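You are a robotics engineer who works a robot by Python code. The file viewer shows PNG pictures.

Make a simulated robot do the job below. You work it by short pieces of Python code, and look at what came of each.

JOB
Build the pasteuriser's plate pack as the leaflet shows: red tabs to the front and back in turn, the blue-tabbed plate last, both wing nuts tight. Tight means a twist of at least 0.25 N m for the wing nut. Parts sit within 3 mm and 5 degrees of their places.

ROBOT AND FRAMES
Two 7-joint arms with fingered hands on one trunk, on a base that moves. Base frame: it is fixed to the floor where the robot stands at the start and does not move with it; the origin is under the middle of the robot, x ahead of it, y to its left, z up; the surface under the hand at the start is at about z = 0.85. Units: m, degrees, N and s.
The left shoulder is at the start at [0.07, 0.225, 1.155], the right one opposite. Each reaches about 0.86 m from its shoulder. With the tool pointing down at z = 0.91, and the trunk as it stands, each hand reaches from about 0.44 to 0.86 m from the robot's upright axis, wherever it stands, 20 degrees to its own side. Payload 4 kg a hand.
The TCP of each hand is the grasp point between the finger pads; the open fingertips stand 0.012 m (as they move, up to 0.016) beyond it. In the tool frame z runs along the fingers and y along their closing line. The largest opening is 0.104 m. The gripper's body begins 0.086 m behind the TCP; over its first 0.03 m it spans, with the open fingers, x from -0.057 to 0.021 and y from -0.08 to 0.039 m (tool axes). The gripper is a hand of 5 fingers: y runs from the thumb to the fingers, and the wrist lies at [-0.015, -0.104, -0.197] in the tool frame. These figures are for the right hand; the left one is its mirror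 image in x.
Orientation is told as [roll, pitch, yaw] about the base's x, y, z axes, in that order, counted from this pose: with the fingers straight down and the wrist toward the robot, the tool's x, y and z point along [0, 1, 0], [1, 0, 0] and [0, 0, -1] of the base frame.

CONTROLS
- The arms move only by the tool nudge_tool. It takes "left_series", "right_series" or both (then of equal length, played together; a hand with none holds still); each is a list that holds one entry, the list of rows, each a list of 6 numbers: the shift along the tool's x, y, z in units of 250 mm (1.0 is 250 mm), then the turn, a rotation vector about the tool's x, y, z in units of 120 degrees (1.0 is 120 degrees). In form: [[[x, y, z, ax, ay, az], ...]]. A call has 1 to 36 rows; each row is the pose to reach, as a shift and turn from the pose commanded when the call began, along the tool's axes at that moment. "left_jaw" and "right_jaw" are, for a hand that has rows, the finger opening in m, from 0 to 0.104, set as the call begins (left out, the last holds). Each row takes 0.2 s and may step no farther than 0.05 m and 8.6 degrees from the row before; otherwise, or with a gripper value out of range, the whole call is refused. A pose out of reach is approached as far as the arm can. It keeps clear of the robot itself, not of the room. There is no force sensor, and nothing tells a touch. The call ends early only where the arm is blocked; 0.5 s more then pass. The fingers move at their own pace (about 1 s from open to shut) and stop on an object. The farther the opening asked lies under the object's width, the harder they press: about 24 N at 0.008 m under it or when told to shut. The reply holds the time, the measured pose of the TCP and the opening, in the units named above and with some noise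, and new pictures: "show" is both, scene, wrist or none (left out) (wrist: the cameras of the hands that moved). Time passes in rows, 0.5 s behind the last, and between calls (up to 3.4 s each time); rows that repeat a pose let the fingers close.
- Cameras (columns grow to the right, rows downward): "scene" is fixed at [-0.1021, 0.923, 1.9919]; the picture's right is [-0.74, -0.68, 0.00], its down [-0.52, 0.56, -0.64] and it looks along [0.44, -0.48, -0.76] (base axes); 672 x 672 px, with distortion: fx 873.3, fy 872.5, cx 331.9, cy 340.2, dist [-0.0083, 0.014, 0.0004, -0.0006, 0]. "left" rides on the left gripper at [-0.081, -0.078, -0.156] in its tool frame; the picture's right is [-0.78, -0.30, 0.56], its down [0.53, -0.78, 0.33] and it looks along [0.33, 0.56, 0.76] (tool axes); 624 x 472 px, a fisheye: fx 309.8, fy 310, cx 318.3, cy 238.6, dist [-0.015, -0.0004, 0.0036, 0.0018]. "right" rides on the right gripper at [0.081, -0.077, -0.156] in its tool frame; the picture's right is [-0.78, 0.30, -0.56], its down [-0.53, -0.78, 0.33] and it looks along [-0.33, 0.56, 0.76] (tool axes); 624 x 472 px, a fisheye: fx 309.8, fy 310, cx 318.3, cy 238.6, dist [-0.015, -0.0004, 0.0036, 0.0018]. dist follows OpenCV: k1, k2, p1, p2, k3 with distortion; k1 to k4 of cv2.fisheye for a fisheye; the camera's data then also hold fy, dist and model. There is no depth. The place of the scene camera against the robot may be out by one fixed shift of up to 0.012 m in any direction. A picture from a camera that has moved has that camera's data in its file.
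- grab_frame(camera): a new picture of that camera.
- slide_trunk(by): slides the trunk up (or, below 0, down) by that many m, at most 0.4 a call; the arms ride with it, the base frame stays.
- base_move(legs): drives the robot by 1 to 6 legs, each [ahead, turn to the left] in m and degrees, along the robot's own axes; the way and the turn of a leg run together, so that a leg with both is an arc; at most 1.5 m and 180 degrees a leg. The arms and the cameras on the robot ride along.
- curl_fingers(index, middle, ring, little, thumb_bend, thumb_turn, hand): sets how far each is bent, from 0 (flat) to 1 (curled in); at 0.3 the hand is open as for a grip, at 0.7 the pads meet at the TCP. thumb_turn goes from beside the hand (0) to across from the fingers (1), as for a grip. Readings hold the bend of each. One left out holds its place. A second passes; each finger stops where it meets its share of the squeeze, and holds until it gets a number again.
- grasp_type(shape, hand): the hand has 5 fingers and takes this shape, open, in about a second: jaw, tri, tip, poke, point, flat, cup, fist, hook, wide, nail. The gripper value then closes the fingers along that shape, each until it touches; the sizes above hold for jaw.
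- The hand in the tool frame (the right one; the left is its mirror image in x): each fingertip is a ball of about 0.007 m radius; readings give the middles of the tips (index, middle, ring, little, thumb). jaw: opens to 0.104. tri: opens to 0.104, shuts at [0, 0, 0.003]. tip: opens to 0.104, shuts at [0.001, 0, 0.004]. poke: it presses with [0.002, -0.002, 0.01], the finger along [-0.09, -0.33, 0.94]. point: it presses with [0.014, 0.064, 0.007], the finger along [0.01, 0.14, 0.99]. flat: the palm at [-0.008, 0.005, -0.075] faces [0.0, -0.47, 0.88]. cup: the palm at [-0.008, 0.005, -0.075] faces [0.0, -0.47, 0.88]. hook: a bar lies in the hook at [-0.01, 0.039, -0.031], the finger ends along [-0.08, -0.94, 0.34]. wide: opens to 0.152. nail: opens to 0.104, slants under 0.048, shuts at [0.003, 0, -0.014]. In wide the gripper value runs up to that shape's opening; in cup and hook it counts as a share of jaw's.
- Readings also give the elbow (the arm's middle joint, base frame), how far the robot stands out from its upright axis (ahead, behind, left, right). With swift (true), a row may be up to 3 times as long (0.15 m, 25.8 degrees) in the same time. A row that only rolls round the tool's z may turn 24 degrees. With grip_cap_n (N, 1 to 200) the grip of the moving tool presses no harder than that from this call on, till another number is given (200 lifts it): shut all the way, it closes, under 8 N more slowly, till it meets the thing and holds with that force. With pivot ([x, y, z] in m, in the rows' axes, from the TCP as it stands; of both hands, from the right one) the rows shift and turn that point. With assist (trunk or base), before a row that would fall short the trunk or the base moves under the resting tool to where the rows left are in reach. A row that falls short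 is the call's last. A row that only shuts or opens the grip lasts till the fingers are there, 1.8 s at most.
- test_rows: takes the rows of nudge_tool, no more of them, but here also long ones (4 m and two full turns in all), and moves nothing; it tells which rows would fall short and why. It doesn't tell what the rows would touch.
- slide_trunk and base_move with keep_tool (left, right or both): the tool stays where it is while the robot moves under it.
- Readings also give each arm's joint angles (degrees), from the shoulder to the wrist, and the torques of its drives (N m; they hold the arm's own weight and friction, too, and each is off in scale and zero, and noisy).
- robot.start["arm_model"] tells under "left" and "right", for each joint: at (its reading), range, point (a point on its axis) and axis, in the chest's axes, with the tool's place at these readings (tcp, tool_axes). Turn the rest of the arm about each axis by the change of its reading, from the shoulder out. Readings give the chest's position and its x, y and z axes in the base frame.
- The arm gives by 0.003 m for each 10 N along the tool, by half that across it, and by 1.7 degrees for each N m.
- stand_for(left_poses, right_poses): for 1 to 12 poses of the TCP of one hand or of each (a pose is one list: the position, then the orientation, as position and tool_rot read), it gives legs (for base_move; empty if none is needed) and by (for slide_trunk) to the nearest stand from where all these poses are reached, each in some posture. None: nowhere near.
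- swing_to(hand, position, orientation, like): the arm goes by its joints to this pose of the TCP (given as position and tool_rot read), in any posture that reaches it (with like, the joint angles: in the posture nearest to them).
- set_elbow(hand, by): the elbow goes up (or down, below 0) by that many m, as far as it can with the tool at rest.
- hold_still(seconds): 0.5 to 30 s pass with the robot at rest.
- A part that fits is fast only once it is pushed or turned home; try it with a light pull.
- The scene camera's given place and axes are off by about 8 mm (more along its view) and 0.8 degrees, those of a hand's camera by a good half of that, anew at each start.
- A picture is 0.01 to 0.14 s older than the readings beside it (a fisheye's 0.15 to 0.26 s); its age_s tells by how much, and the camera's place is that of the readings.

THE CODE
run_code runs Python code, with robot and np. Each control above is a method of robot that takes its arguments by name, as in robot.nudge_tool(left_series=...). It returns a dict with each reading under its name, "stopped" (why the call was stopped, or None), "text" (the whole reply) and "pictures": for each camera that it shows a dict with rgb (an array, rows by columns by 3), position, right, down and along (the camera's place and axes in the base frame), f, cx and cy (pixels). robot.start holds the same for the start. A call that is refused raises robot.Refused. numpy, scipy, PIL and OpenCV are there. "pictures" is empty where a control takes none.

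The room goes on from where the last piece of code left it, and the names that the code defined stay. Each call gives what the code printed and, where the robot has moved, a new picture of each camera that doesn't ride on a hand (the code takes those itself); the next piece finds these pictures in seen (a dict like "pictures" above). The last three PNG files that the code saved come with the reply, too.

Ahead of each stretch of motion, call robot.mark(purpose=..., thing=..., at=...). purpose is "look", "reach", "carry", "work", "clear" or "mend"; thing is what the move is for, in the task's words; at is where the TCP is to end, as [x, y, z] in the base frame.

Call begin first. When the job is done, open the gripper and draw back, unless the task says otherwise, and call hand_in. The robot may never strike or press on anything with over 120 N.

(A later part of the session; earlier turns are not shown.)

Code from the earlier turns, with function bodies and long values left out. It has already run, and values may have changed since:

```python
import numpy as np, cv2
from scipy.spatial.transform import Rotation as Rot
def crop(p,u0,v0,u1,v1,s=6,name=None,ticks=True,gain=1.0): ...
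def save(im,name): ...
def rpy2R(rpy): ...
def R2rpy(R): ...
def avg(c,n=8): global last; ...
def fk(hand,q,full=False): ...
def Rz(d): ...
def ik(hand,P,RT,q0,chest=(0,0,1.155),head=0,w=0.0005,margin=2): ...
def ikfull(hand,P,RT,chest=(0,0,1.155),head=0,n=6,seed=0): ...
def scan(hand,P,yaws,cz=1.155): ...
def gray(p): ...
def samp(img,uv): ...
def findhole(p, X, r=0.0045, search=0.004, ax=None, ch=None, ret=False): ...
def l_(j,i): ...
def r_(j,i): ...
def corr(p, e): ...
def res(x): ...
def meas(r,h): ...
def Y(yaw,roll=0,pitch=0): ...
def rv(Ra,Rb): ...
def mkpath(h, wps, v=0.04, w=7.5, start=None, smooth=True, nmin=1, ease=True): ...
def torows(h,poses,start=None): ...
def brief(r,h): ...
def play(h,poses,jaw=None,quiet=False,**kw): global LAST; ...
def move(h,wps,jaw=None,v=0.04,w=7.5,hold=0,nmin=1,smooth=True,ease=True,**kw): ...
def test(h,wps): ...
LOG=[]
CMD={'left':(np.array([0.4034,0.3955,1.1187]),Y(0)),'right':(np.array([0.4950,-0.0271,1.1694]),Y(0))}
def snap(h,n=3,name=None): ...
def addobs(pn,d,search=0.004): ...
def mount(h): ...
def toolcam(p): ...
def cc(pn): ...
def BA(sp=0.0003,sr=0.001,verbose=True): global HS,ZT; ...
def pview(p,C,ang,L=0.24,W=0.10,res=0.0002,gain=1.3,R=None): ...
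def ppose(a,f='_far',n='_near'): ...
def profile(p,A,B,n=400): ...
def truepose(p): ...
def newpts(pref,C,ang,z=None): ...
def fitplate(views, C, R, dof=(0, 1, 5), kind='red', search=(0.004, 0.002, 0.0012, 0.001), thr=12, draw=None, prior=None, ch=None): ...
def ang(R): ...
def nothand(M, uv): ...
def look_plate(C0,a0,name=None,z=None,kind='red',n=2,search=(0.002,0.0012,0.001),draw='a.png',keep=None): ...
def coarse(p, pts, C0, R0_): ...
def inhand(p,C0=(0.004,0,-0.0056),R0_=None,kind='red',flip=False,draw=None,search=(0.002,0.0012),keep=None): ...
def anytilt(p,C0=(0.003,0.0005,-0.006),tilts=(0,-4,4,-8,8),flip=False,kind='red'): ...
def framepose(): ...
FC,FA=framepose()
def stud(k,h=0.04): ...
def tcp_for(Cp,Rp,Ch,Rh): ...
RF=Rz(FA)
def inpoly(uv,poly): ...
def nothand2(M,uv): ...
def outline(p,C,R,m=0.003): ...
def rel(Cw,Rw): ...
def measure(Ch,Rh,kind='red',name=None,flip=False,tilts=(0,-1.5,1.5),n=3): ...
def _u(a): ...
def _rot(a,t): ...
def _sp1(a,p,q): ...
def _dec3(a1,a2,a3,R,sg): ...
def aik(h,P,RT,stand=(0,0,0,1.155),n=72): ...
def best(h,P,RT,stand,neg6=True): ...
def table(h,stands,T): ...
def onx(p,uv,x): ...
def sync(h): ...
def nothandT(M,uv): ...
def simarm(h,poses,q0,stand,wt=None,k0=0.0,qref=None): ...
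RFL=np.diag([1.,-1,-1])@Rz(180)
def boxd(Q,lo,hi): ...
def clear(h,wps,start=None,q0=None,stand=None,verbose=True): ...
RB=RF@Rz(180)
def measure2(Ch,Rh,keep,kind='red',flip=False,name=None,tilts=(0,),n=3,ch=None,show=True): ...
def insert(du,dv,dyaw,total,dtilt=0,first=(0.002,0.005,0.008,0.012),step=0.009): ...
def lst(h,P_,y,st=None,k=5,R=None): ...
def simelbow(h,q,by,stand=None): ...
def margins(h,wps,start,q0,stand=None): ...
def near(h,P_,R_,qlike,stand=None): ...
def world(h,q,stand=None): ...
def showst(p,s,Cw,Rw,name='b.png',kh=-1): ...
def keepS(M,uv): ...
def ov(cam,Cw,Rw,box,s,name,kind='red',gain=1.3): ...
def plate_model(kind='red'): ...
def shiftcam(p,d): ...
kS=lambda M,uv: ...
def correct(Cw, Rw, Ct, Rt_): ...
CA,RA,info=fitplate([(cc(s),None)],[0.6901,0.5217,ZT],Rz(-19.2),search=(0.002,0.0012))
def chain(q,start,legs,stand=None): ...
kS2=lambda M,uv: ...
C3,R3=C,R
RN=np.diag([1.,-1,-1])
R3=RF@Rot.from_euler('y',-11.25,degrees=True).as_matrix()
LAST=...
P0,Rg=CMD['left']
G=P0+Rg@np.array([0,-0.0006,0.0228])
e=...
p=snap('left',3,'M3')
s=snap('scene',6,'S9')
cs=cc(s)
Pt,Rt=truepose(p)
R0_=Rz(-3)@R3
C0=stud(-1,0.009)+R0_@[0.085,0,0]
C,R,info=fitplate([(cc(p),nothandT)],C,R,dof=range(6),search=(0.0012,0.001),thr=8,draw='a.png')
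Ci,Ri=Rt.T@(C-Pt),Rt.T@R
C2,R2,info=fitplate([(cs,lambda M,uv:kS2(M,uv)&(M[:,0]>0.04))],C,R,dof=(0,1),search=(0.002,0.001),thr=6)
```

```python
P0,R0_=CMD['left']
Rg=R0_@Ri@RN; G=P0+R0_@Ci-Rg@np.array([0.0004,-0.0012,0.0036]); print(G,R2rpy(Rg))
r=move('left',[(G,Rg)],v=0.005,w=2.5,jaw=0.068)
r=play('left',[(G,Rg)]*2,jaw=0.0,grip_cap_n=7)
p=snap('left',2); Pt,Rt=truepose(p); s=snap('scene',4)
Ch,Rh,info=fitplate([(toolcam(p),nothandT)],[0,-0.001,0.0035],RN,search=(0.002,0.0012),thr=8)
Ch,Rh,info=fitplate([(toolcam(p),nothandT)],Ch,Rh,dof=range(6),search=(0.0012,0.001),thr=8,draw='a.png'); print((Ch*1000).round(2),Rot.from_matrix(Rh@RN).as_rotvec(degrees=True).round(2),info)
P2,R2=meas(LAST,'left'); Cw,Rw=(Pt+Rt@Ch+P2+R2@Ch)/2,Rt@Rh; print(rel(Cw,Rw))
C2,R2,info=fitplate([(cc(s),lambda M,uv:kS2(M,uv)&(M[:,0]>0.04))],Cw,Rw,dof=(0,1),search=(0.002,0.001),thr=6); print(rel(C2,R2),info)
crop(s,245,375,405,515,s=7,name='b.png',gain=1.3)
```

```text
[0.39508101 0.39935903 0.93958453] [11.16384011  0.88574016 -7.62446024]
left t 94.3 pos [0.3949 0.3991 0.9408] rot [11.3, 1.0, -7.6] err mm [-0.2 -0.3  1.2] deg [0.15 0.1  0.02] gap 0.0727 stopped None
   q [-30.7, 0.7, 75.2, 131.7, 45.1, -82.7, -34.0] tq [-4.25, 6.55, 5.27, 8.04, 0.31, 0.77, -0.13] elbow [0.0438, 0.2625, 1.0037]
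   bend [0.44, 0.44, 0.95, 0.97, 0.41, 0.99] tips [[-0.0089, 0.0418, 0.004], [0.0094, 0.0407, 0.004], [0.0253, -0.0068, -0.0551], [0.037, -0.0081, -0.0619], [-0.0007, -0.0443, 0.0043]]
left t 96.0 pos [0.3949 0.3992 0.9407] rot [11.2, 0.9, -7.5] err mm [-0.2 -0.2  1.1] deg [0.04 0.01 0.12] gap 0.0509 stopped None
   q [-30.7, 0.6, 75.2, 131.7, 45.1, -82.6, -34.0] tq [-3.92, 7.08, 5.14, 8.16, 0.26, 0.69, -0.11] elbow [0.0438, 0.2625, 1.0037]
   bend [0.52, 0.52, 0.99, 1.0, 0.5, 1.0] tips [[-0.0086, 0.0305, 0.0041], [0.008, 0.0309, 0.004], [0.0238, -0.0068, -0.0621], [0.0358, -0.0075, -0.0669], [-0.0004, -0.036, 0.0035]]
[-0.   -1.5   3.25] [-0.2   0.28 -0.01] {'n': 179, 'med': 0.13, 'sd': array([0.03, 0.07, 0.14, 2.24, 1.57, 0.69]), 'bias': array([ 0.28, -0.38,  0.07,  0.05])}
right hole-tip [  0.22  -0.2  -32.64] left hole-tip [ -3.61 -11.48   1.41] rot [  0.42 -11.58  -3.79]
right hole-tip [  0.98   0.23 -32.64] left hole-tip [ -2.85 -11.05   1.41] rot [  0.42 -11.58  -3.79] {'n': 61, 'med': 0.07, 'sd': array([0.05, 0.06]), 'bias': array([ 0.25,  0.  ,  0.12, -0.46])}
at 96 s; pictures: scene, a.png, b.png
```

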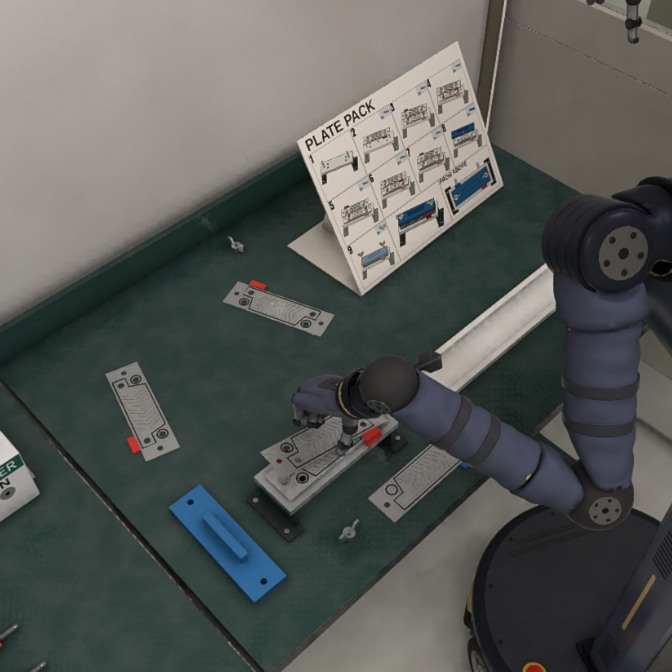

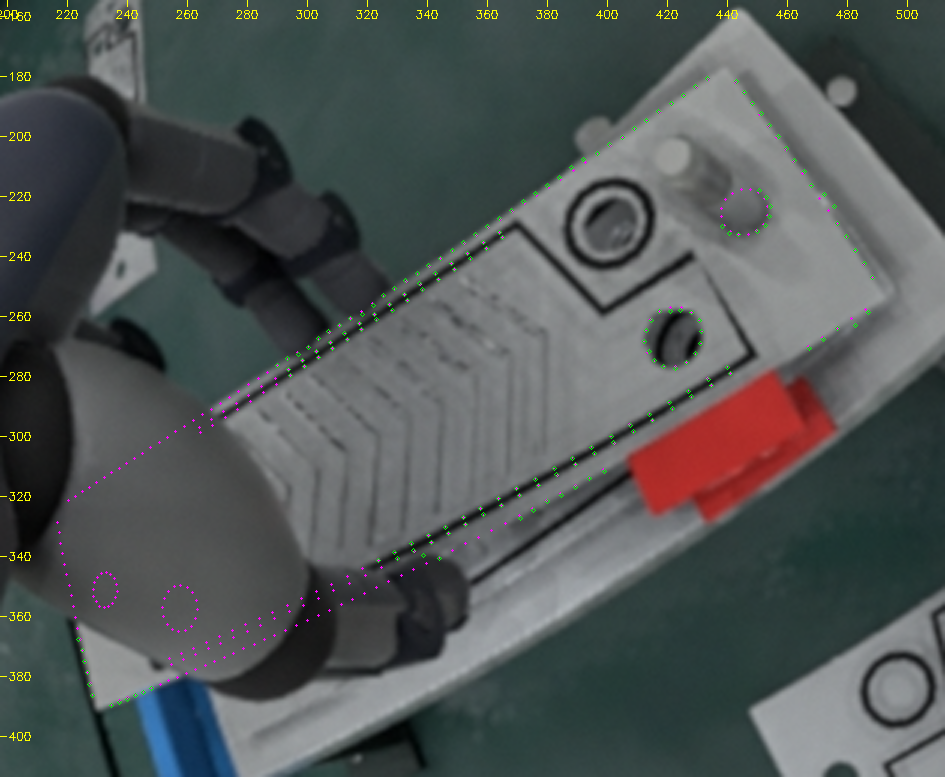

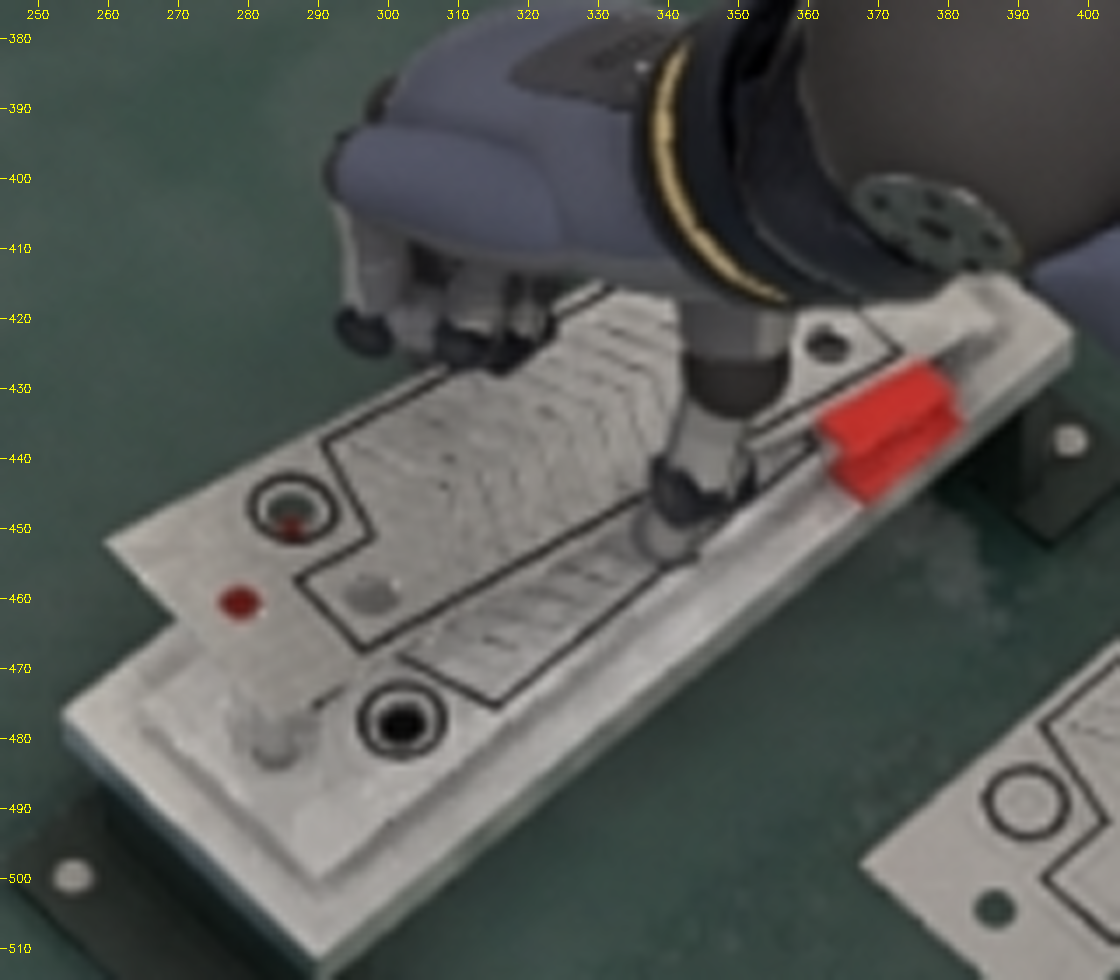

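```python
Cw=Cw+RF@[0.0003,0.0002,0]
def byholes(zr,zl,vl,roll=0,ur=0.0):
    A=stud(-1,0.042+zr)+RF@[ur,0,0]; dz=zl-zr; du=np.sqrt(0.17**2-dz**2-vl**2); u=RF@np.array([du,vl,dz])/0.17
    v=np.cross([0,0,1],u); v/=np.linalg.norm(v); R=np.c_[u,v,np.cross(u,v)]@Rot.from_euler('x',roll,degrees=True).as_matrix()
    return A+u*0.085,R
ps=[]
for t in (0.12,0.32,0.55,0.78,0.93,1,1,1):
    Ct,Rt_=byholes(-0.0326+t*0.0226,0.0014+min(1,t*2.2)*0.003,-0.0113*(1-t),0.4*(1-t),0.0004*(1-t)); ps.append(correct(Cw,Rw,Ct,Rt_))
robot.mark(purpose='mend',thing='third red-tabbed plate',at=[float(a) for a in ps[-1][0]])
r=play('left',ps)
Ch,Rh,p,s=measure2(Ch,Rh,nothandT,name='M5',show=False,tilts=(0,-1.5,1.5)); Pt,Rt=truepose(p)
C2,R2,info=fitplate([(cc(s),lambda M,uv:kS2(M,uv)&(M[:,0]>0.04))],Pt+Rt@Ch,Rt@Rh,dof=(0,1),search=(0.002,0.001),thr=6); print(rel(C2,R2),info)
showst(p,s,C2,R2)
```

```text
left t 97.8 pos [0.3896 0.4002 0.9521] rot [4.4, 0.3, -4.2] err mm [ 0.  -1.1 -0.4] deg [-0.05  0.23 -0.29] gap 0.0508 stopped None
   q [-30.6, 2.8, 79.7, 130.2, 51.6, -87.0, -29.0] tq [-3.85, 8.57, 5.19, 7.98, 0.26, 0.67, -0.11] elbow [0.0466, 0.2712, 1.0061]
   bend [0.52, 0.52, 1.0, 1.0, 0.5, 1.0] tips [[-0.0086, 0.0305, 0.0041], [0.008, 0.0309, 0.004], [0.0256, -0.0049, -0.0657], [0.037, -0.0049, -0.0716], [-0.0004, -0.036, 0.0035]]
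in hand [-0.17 -1.3   4.49] change [-0.16  0.19  1.24] [-0.53 -0.52  0.03] {'n': 175, 'med': 0.13, 'sd': array([0.03, 0.14, 0.32, 3.82, 2.65, 1.17]), 'bias': array([ 0.23, -0.09,  0.09,  0.04])}
by picture: right hole-tip [ -0.47   1.38 -10.78] left hole-tip [-0.9   0.52  1.29] rot [-0.54 -4.07 -0.31]
by reading: right hole-tip [ -1.8    0.03 -10.92] left hole-tip [-2.25 -1.29  1.39] rot [-0.45 -4.15 -0.46]
right hole-tip [ -0.79  -0.39 -10.78] left hole-tip [-1.22 -1.25  1.29] rot [-0.54 -4.07 -0.31] {'n': 60, 'med': 0.07, 'sd': array([0.04, 0.06]), 'bias': array([ 0.04, -0.  , -0.11, -0.38])}
at 98 s; pictures: scene, a.png, b.png
```

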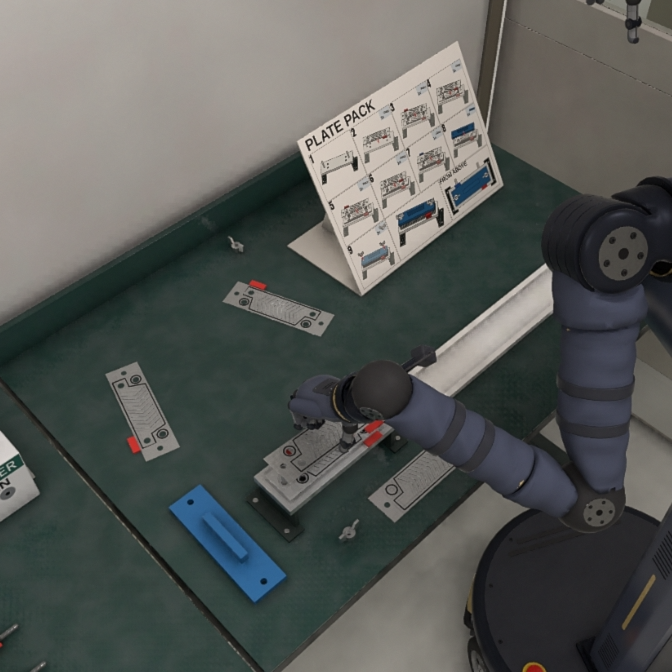

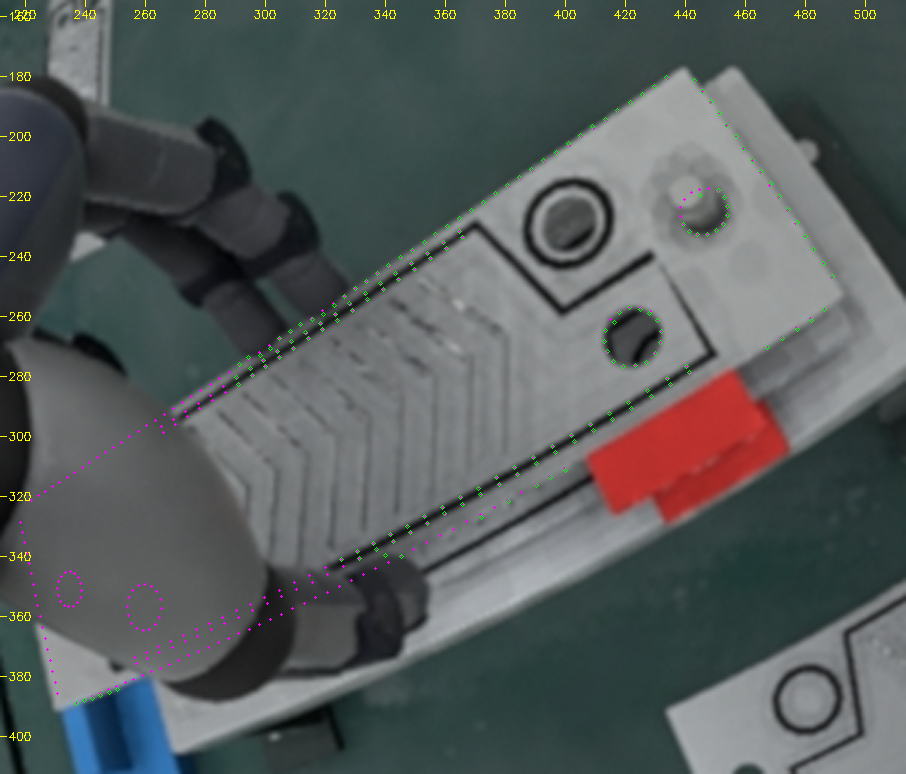

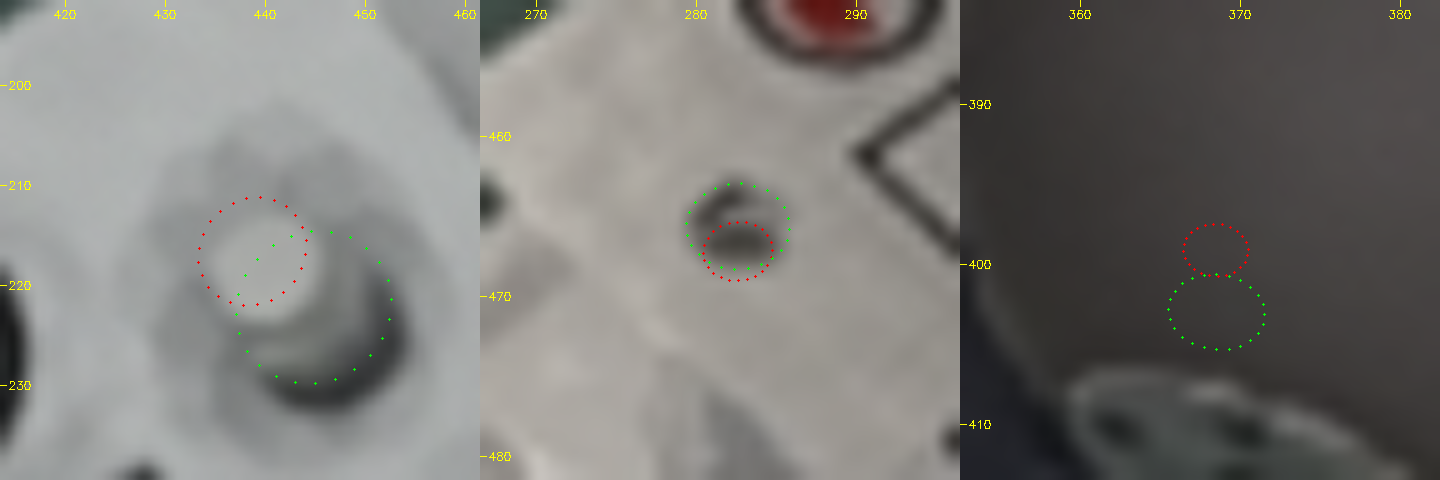

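```python
Cw,Rw=byholes(-0.0105,0.0028,-0.0006,-0.3,-0.0005)
ps=[correct(Cw,Rw,*byholes(zr,zl,0)) for zr,zl in [(-0.0105,0.001),(-0.011,-0.0025),(-0.012,-0.007),(-0.015,-0.013),(-0.022,-0.0215),(-0.029,-0.029),(-0.033,-0.033)]]
robot.mark(purpose='mend',thing='third red-tabbed plate',at=[float(a) for a in ps[-1][0]])
r=play('left',ps)
Ch,Rh,p,s=measure2(Ch,Rh,nothandT,name='M6',show=False,tilts=(0,-1.5,1.5))
save(np.hstack([crop(p,330,140,530,340,s=3,gain=1.3),crop(s,245,425,320,500,s=8,gain=1.3)]),'b.png')
```

```text
left t 99.7 pos [0.39   0.4015 0.9247] rot [-0.1, 0.0, -3.7] err mm [ 0.6 -0.9  1.3] deg [-0.11 -0.37  0.02] gap 0.0506 stopped None
   q [-29.8, 1.7, 79.0, 124.7, 53.5, -84.7, -31.4] tq [-4.09, 7.09, 5.08, 8.67, 0.35, 0.67, -0.17] elbow [0.0483, 0.2661, 1.0026]
   bend [0.52, 0.52, 1.0, 1.0, 0.5, 1.0] tips [[-0.0086, 0.0305, 0.0041], [0.008, 0.0309, 0.004], [0.0256, -0.0049, -0.0657], [0.037, -0.0049, -0.0716], [-0.0004, -0.036, 0.0035]]
in hand [-0.1  -1.88  3.18] change [ 0.07 -0.58 -1.31] [ 0.98  0.29 -0.03] {'n': 177, 'med': 0.12, 'sd': array([0.03, 0.07, 0.14, 2.03, 1.44, 0.61]), 'bias': array([ 0.18, -0.17,  0.06,  0.06])}
by picture: right hole-tip [  0.19   0.15 -31.73] left hole-tip [  0.19   0.48 -31.78] rot [0.34 0.02 0.11]
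by reading: right hole-tip [ -0.99  -0.55 -30.78] left hole-tip [ -0.99  -0.22 -30.94] rot [0.25 0.05 0.11]
at 100 s; pictures: scene, a.png, b.png
```

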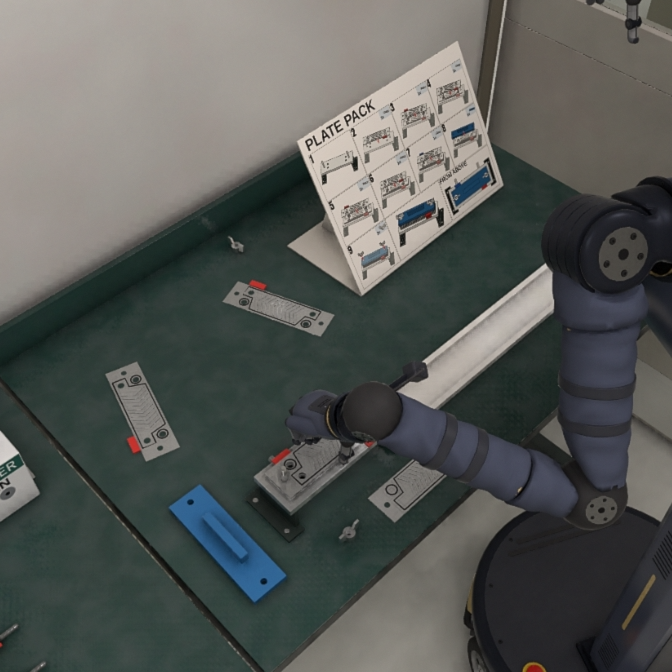

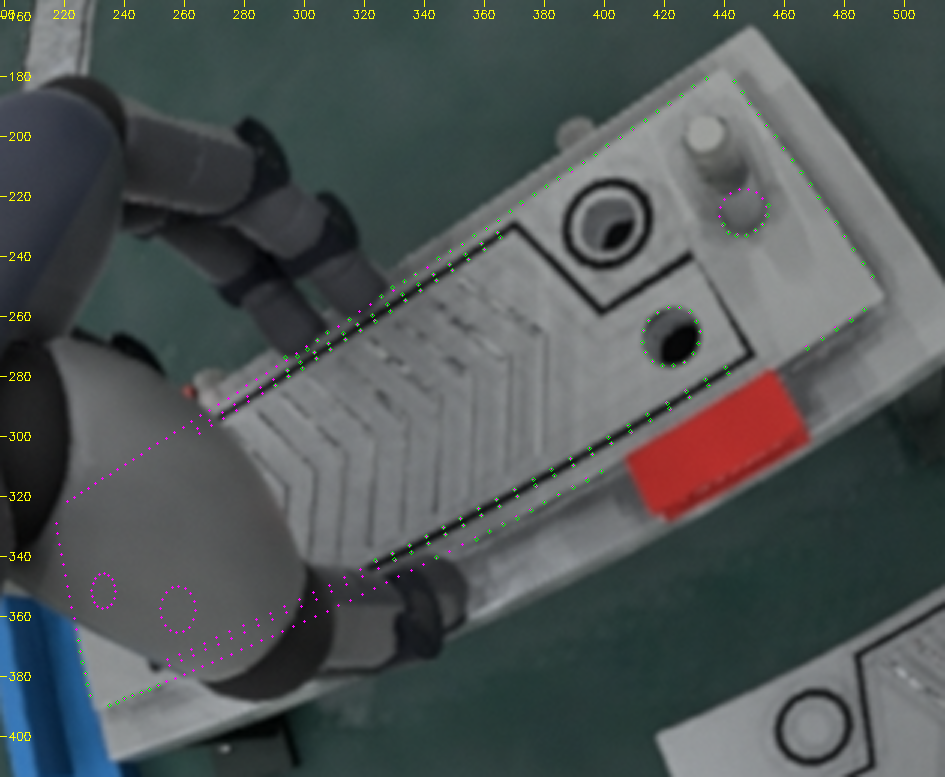

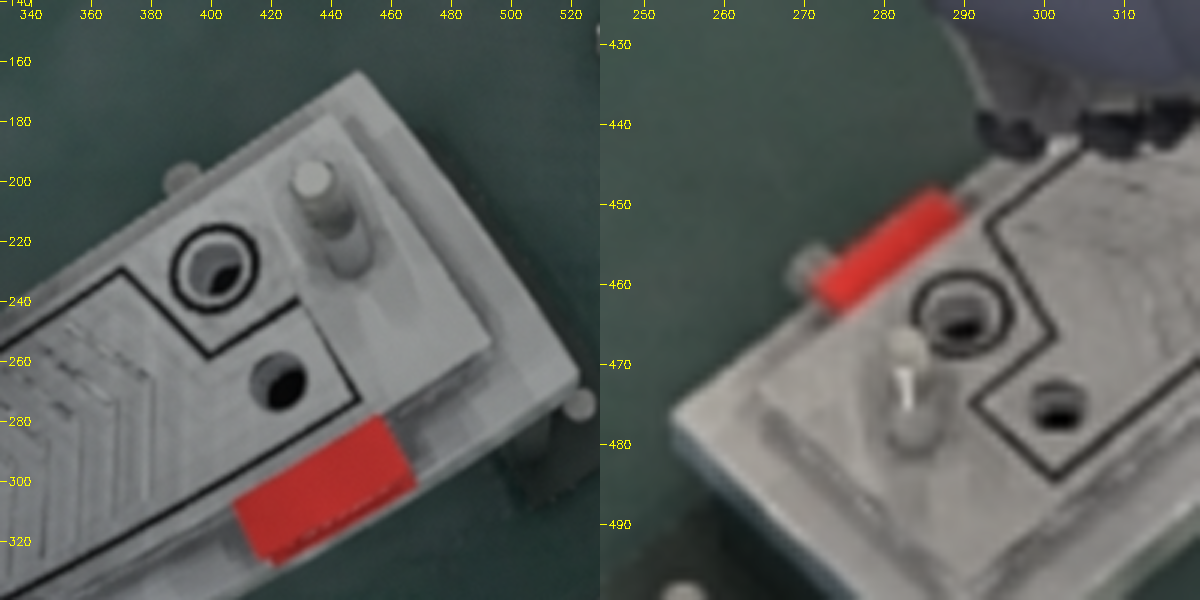

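```python
def release(jaw,up,thing,Rn=None):
    P0,R0_=CMD['left']
    robot.mark(purpose='clear',thing=thing,at=[float(a) for a in P0+[0,0,up]])
    r=play('left',[(P0,R0_)],jaw=jaw,grip_cap_n=200,quiet=True); print('opened',r['time'],r['left_finger_gap'],r['left_fingertips'][0],r['left_fingertips'][4])
    return r
r=release(0.074,0.05,'third red-tabbed plate')
P0,R0_=CMD['left']
GA=CA+Rz(-19.22)@[-0.003,0,0]; GA[2]=0.86; YA=70.8
wps=[(P0+[0,0,0.04],R0_),((0.46,0.42,0.99),Y(8)),((0.61,0.49,0.96),Y(48)),(GA+[0,0,0.05],Y(YA))]
q=clear('left',wps+[(GA,Y(YA))]); t=test('left',wps+[(GA-[0,0,0.018],Y(YA))]); print(t.split('\n')[0])
if t.startswith('every') and r['left_finger_gap']>0.068:
    robot.mark(purpose='reach',thing='fourth red-tabbed plate',at=[float(GA[0]),float(GA[1]),0.845])
    r=move('left',wps,v=0.042,w=7.5)
    r=robot.grasp_type(shape='nail',hand='left'); LAST=r; LOG.append(r)
    r=move('left',[(GA+[0,0,0.006],Y(YA))],v=0.011,jaw=0.058,hold=2)
    p=snap('left',3,'A1'); Pt,Rt=truepose(p); s=snap('scene',4)
    C,R,info=fitplate([(cc(p),nothand2)],CA,RA,search=(0.003,0.002,0.0012),thr=8)
    C,R,info=fitplate([(cc(p),nothand2)],C,R,dof=(0,1,2,5),search=(0.0012,0.001),thr=8,draw='a.png'); print(C,ang(R),info,'in tool',Rt.T@(C-Pt),Pt,Rot.from_matrix(Rt.T@R@RFL.T).as_rotvec(degrees=True))
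    crop(s,245,385,405,515,s=6,name='b.png',gain=1.3)
```

```text
opened 101.2 0.0739 [-0.0087, 0.0434, 0.0032] [-0.0004, -0.0454, 0.003]
clear {'frame': np.float64(0.029), 'bench': np.float64(0.079), 'leaflet': np.float64(0.265)} margin 14.9 joint 4 min q4 55 end q [ 16.  38.  43.  55. -14. -70.  52.] elbow [0.354 0.304 1.054]
every row is in reach
left t 104.2 pos [0.6889 0.522  0.9115] rot [0.0, 0.2, 70.7] err mm [ 1.7 -0.7  1.5] deg [-0.19  0.07 -0.1 ] gap 0.0731 stopped None
   q [17.2, 39.5, 44.2, 62.5, -13.6, -77.8, 48.1] tq [4.17, 20.75, 2.43, 9.76, -0.3, 0.51, -0.05] elbow [0.3571, 0.3073, 1.0557]
   bend [0.41, 0.41, 0.95, 0.96, 0.42, 0.99] tips [[-0.0087, 0.0434, 0.0032], [0.0089, 0.0443, 0.0041], [0.0255, -0.0068, -0.0549], [0.0364, -0.0087, -0.0624], [-0.0005, -0.0456, 0.0034]]
left t 106.8 pos [0.6878 0.5234 0.8669] rot [-0.1, 0.1, 70.6] err mm [0.6 0.7 0.9] deg [-0.13 -0.06 -0.2 ] gap 0.058 stopped None
   q [16.9, 38.1, 43.8, 56.2, -14.7, -70.8, 50.8] tq [4.21, 21.19, 2.47, 10.26, -0.26, 0.38, -0.14] elbow [0.3567, 0.3045, 1.0552]
   bend [0.52, 0.93, 0.95, 0.96, 0.38, 1.0] tips [[-0.0004, 0.0361, -0.0056], [0.0086, -0.0034, -0.0464], [0.0255, -0.0068, -0.0549], [0.0364, -0.0087, -0.0624], [-0.0009, -0.0353, -0.0069]]
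[0.6906405  0.52277487 0.85057989] -19.20819252094233 {'n': 200, 'med': 0.1, 'sd': array([0.03, 0.05, 0.11, 0.31]), 'bias': array([ 0.3 , -0.05,  0.11, -0.02])} in tool [-0.00165967  0.00055355  0.01545645] [0.68886292 0.52284249 0.86603299] [-0.08883819  0.14253275 -0.2939693 ]
at 107 s; pictures: scene, a.png, b.png
```

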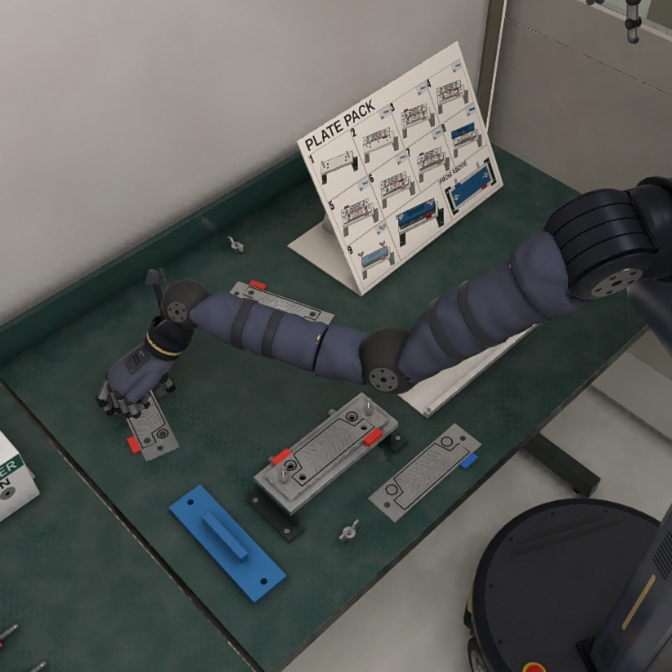

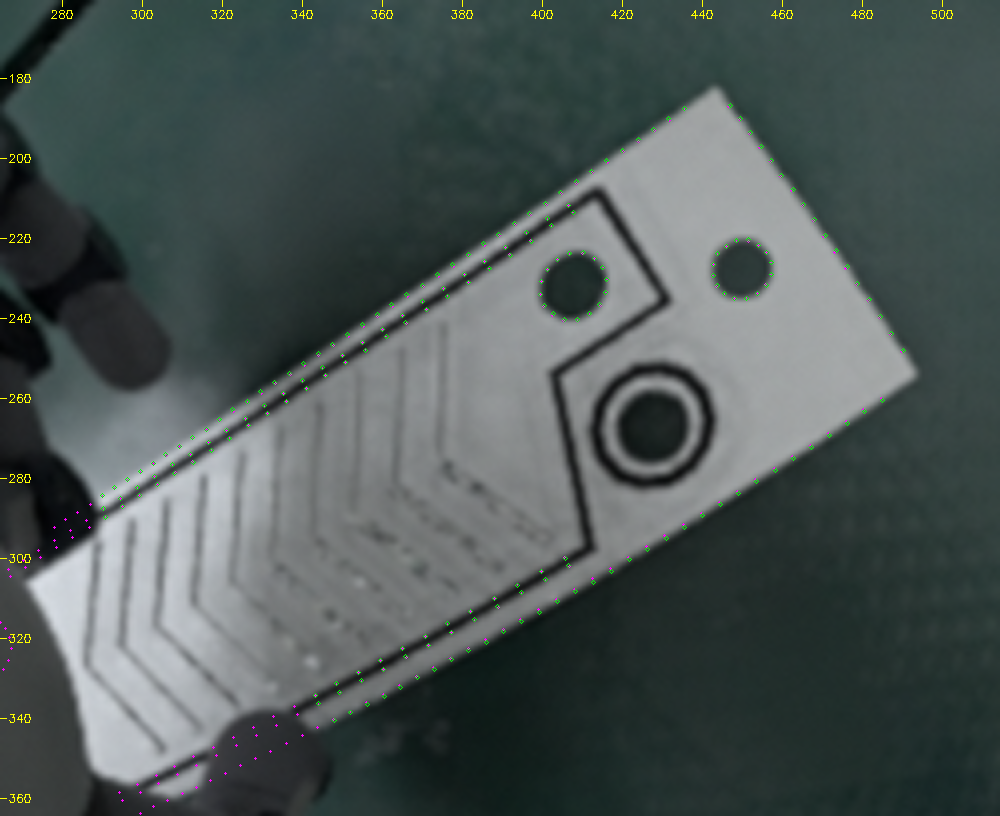

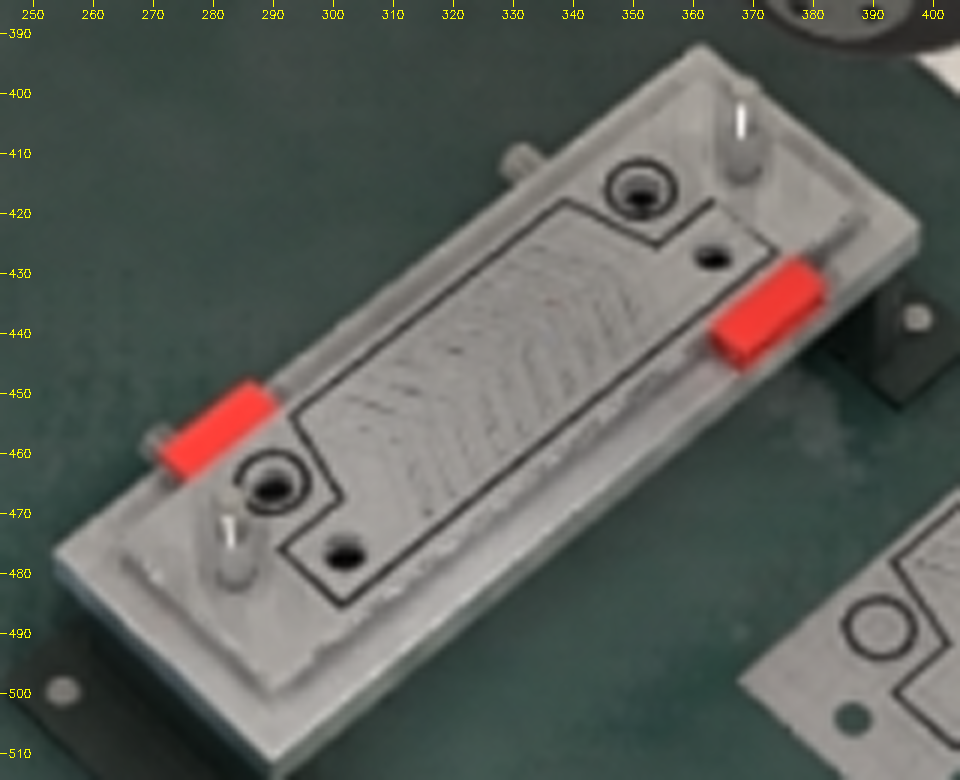

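```python
def nailpick(Ci,Ri,Rnom,xc,thing,flip):
    P0,R0_=CMD['left']; dz=Rot.from_matrix(Ri@Rnom.T).as_rotvec()[2]; Rg=R0_@Rot.from_rotvec([0,0,dz]).as_matrix()
    G=P0+R0_@np.array([Ci[0]-xc,Ci[1],Ci[2]])   # TCP level with the plate's top
    robot.mark(purpose='reach',thing=thing,at=[float(a) for a in G-[0,0,0.006]])
    r=play('left',[(G+[0,0,z],Rg) for z in (0.009,0.0035,-0.0006,-0.0036)],quiet=True)
    r=play('left',[(G+[0,0,z],Rg) for z in (-0.0066,-0.0086,-0.0091,-0.0091)],jaw=0.0,grip_cap_n=6)
    if not 0.045<r['left_finger_gap']<0.053: print('pinch missed'); return None
    robot.mark(purpose='carry',thing=thing,at=[float(a) for a in G+[0,0,0.012]])
    r=play('left',[(G+[0,0,z],Rg) for z in (-0.0091,-0.006,-0.002,0.003,0.008,0.012)],jaw=0.0,grip_cap_n=18)
    return G,Rg
def anytilt(p,C0,Rnom,tilts=(0,-3,3,-6,6,-9,9,-12,12),kind='red'):
    tc=toolcam(p); bst=None
    for t in tilts:
        try: C,R,info=fitplate([(tc,nothand2)],C0,Rot.from_euler('y',t,degrees=True).as_matrix()@Rnom,dof=(0,1,4,5),search=(0.002,0.0012),kind=kind,thr=8)
        except Exception as ex: continue
        sc=info['n']/(1+(info['med']/0.15)**2)
        if bst is None or sc>bst[0]: bst=(sc,C,R)
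    C,R,info=fitplate([(tc,nothand2)],bst[1],bst[2],dof=range(6),search=(0.0012,0.001),kind=kind,thr=8,draw='a.png')
    print('in hand',(C*1000).round(2),Rot.from_matrix(R@Rnom.T).as_rotvec(degrees=True).round(2),info); return C,R
out=nailpick(Rt.T@(C-Pt),Rt.T@R,RFL,0.001,'fourth red-tabbed plate',True)
p=snap('left',3); Ch,Rh=anytilt(p,[0.001,0,-0.0055],RFL)
```

```text
left t 109.2 pos [0.6904 0.5235 0.8462] rot [-0.3, 0.0, 71.1] err mm [0.5 1.2 4.8] deg [-0.1  -0.28  0.01] gap 0.0494 stopped None
   q [18.2, 38.3, 42.9, 51.0, -15.9, -66.8, 53.1] tq [3.17, 16.3, 1.99, 6.61, 0.0, -0.22, -0.24] elbow [0.3607, 0.3028, 1.0568]
   bend [0.59, 0.97, 0.99, 1.0, 0.38, 1.0] tips [[-0.0008, 0.0325, -0.0131], [0.009, -0.0041, -0.0527], [0.0244, -0.0072, -0.0609], [0.0356, -0.0069, -0.0666], [-0.0009, -0.0323, -0.0134]]
left t 110.9 pos [0.6896 0.5216 0.8623] rot [-0.1, 0.3, 71.0] err mm [-0.3 -0.7 -0.2] deg [-0.32  0.   -0.09] gap 0.0496 stopped None
   q [17.7, 38.2, 43.4, 54.9, -15.4, -70.2, 51.7] tq [4.22, 21.27, 2.43, 9.88, -0.28, 0.48, -0.11] elbow [0.3587, 0.3006, 1.0546]
   bend [0.6, 0.97, 0.99, 1.0, 0.38, 1.0] tips [[-0.0011, 0.031, -0.0132], [0.009, -0.0043, -0.0534], [0.0245, -0.0066, -0.0611], [0.0366, -0.0073, -0.0672], [-0.0011, -0.0328, -0.0116]]
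in hand [ 1.48 -0.32 -4.7 ] [-1.45  2.26  0.46] {'n': 168, 'med': 0.12, 'sd': array([0.03, 0.07, 0.14, 2.56, 1.74, 0.78]), 'bias': array([ 0.39,  0.19,  0.33, -0.01])}
at 111 s; pictures: scene, a.png
```

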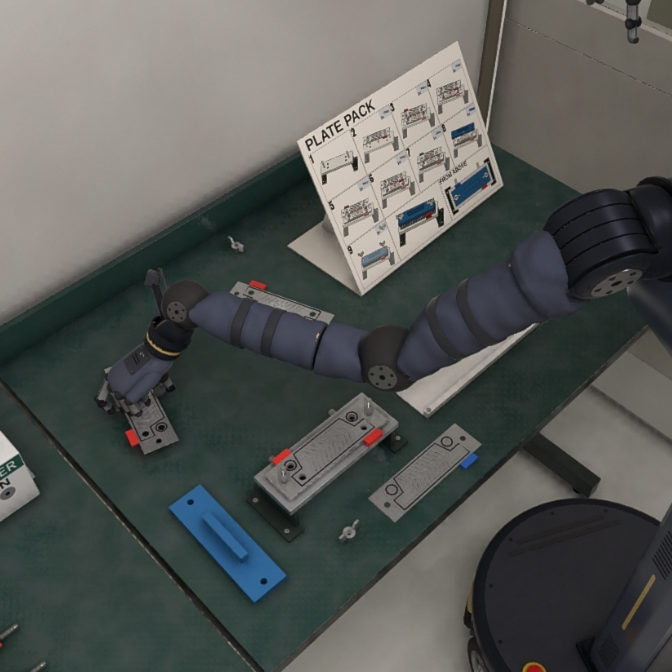

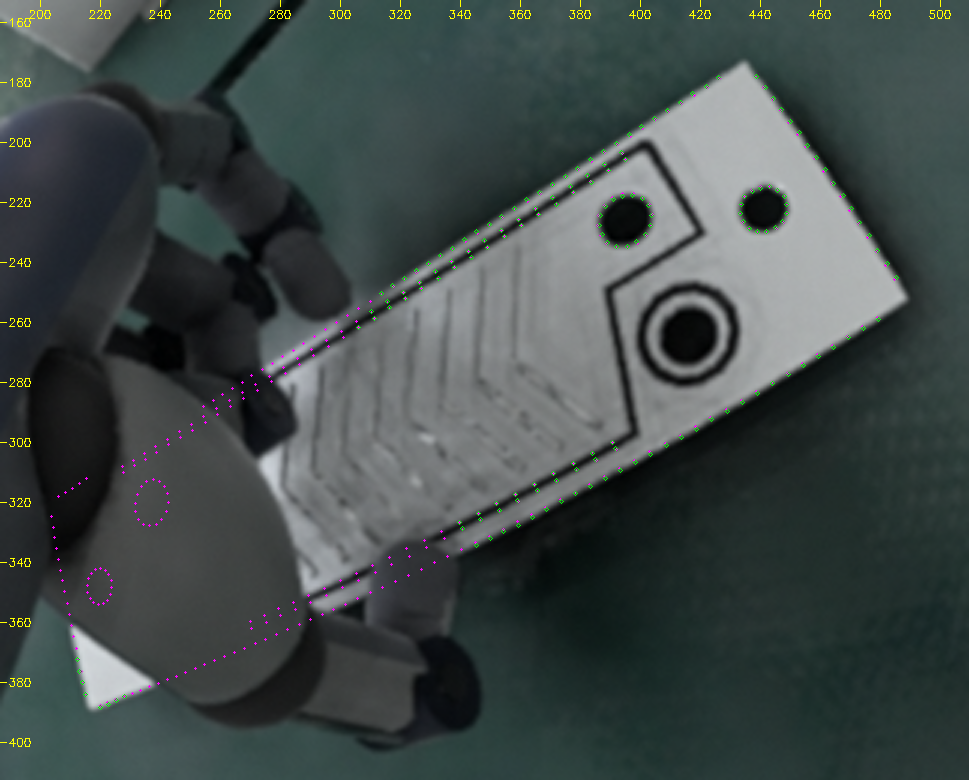

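```python
G,Rg=out
Rh2=Rot.from_euler('y',1.3,degrees=True).as_matrix()@Rh
Pn,Rn=tcp_for(FC+[0,0,0.053],RB,Ch,Rh2); print(Pn,R2rpy(Rn))
wps=[(G+[0,0,0.055],Rg),((0.62,0.495,0.972),Y(52)),((0.46,0.425,0.992),Y(8,-2)),(Pn+[0.003,0.001,0.016],Rn),(Pn,Rn)]
clear('left',wps+[(Pn-[0,0,0.04],Rn)]); t=test('left',wps+[(Pn-[0,0,0.04],Rn)]); print(t.split('\n')[0])
def both(p,s,Ch,Rh,keep,kind='red',flip=False,shift=(0,0,0)):
    Pt,Rt=truepose(p); P2,R2=meas(LAST,'left'); Cw=(Pt+Rt@Ch+P2+R2@Ch)/2; Rw=Rot.from_matrix(np.array([Rt,R2])).mean().as_matrix()@Rh; F=Rz(180) if flip else np.eye(3)
    sg=-1 if flip else 1
    ks=lambda M,uv:(M[:,0]*sg>0.035)&((M[:,1]*sg<-0.0275)|(M[:,2]>0)|((M[:,0]*sg>0.0975)&(M[:,1]*sg<-0.012)))&(uv[:,0]<305)
    C2,R2,info=fitplate([(cc(s),ks)],Cw,Rw,dof=(0,1),search=(0.002,0.001),thr=6,kind=kind); print('mean      :',rel(Cw,Rw@F)); print('by scene  :',rel(C2,R2@F),info['n'],info['med'])
    return Cw,Rw
if t.startswith('every'):
    robot.mark(purpose='carry',thing='fourth red-tabbed plate',at=[float(a) for a in Pn])
    r=move('left',wps,v=0.024,w=5.5,hold=2)
    Ch,Rh,p,s=measure2(Ch,Rh,nothand2,flip=True,name='H9',tilts=(0,1.5,3,4.5,-1.5))
    Cw,Rw=both(p,s,Ch,Rh,nothand2,flip=True)
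```

```text
[0.38789547 0.40076014 0.95877089] [-3.5513875   1.45914166 -3.36597718]
clear {'frame': np.float64(0.032), 'bench': np.float64(0.075), 'leaflet': np.float64(0.267)} margin 16.8 joint 4 min q4 58 end q [-26.   2.  81. 122.  54. -90. -32.] elbow [0.066 0.258 0.993]
every row is in reach
left t 115.4 pos [0.3883 0.4006 0.9589] rot [-3.6, 1.7, -3.5] err mm [ 0.4 -0.2  0.1] deg [-0.03  0.24 -0.13] gap 0.0514 stopped None
   q [-27.7, 6.3, 83.6, 126.2, 56.8, -94.9, -26.5] tq [-3.57, 8.86, 5.0, 8.01, 0.34, 0.59, -0.05] elbow [0.0713, 0.2837, 1.0006]
   bend [0.59, 1.0, 1.0, 1.0, 0.38, 1.0] tips [[-0.0011, 0.031, -0.0132], [0.0088, -0.0018, -0.0591], [0.0255, -0.0038, -0.0646], [0.0363, -0.0046, -0.0699], [0.0, -0.0315, -0.0119]]
in hand [ 1.34 -0.03 -4.08] change [-0.14  0.29  0.62] [ 0.38  3.35 -0.41] {'n': 149, 'med': 0.14, 'sd': array([0.06, 0.09, 0.2 , 3.99, 2.71, 1.  ]), 'bias': array([ 0.26, -0.23, -0.09, -0.  ])}
by picture: right hole-tip [ 0.43 -0.17  8.96] left hole-tip [ 0.32  0.37 15.06] rot [ 0.67 -2.05  0.19]
by reading: right hole-tip [-0.25 -1.    7.53] left hole-tip [-0.36 -0.42 13.49] rot [ 0.65 -2.01  0.21]
mean      : right hole-tip [ 0.09 -0.58  8.25] left hole-tip [-0.02 -0.03 14.27] rot [ 0.66 -2.03  0.2 ]
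by scene  : right hole-tip [ 0.41 -0.61  8.25] left hole-tip [ 0.3  -0.06 14.27] rot [ 0.66 -2.03  0.2 ] 32 0.04
at 115 s; pictures: scene, a.png, b.png
```

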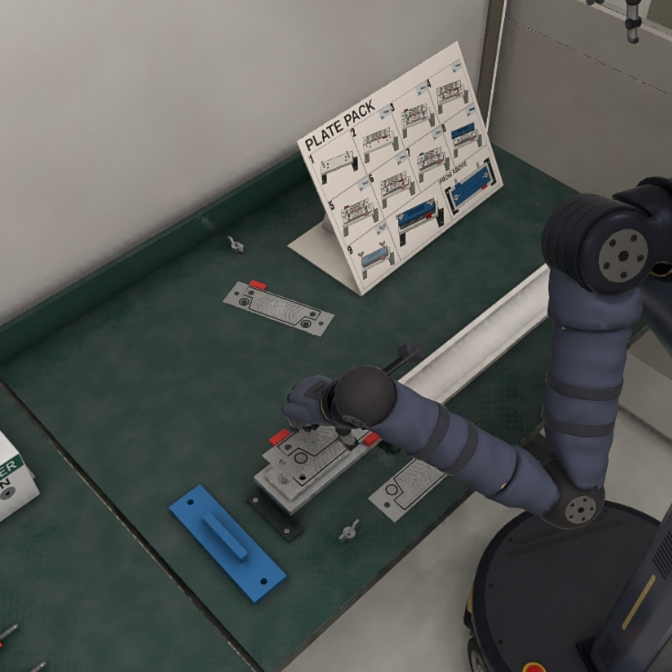

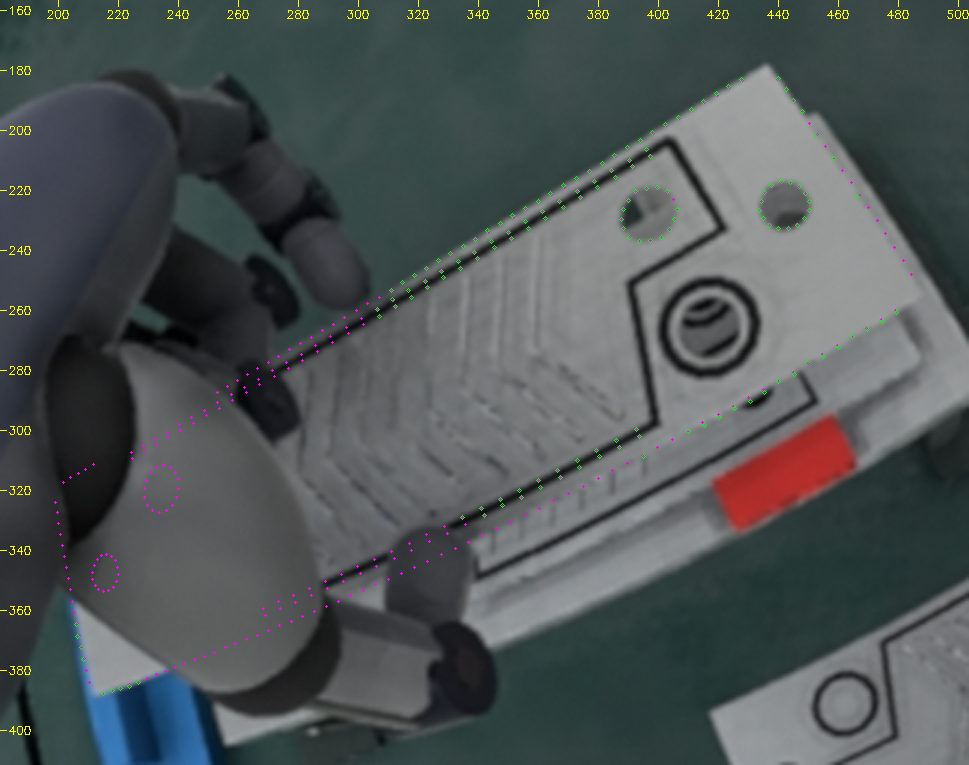

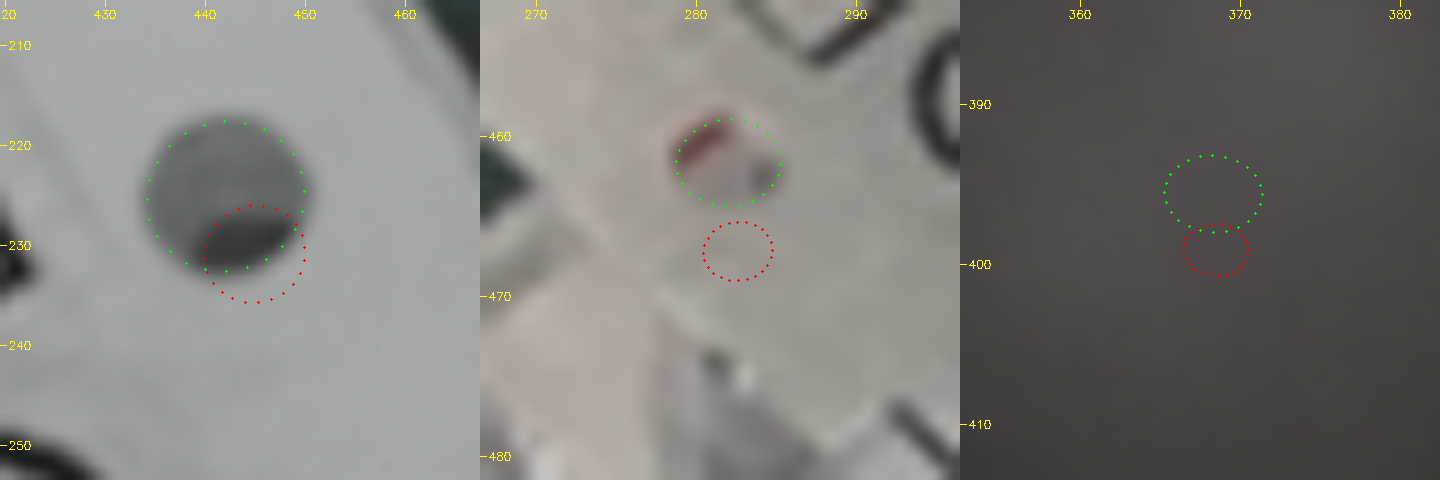

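```python
import inspect
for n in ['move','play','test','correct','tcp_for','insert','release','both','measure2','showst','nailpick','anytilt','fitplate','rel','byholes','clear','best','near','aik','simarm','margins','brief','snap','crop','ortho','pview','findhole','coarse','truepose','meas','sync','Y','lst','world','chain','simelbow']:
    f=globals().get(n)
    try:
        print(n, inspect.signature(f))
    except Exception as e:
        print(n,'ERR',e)
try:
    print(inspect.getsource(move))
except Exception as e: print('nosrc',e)
print(Cw,R2rpy(Rw)); print(Ch,Rh); print(CMD)
```

```text
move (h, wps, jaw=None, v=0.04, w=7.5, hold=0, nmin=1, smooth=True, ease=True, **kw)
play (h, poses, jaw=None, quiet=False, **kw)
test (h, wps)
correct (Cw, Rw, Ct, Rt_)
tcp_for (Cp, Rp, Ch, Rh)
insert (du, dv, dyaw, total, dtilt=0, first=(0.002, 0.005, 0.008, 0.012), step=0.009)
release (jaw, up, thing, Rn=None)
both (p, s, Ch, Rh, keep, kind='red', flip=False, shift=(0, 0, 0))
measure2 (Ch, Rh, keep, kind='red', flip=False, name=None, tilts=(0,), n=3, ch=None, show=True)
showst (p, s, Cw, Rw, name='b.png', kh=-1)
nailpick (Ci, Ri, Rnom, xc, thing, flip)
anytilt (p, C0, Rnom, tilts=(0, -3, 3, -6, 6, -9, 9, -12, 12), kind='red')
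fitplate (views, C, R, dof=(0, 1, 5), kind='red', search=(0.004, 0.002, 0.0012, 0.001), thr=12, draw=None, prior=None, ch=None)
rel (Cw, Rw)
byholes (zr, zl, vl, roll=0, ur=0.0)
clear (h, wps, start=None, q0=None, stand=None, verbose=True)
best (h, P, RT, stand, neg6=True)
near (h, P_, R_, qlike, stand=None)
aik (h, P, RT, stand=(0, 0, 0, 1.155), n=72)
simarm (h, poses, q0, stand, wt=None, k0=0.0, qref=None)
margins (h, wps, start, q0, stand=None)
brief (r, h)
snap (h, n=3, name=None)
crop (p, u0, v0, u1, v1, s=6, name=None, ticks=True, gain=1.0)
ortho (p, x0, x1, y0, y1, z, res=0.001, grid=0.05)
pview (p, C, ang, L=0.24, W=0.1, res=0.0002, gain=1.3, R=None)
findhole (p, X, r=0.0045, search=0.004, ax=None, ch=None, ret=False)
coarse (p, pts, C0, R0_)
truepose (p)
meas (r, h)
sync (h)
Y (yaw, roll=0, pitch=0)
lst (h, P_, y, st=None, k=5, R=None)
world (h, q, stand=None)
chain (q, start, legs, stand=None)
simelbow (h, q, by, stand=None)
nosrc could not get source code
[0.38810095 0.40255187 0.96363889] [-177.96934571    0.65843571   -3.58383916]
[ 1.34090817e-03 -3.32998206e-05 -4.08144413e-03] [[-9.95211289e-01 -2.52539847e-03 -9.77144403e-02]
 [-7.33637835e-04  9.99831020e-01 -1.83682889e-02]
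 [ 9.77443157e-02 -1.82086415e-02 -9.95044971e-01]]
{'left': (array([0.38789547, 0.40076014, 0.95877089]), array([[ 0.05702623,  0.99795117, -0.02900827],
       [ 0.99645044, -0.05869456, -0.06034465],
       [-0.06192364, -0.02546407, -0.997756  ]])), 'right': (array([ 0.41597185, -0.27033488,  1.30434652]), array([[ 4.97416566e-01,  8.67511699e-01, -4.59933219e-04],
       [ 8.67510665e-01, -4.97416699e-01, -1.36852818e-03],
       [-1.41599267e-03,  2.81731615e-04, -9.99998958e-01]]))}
at 115 s; pictures: none, as the robot has not moved
```

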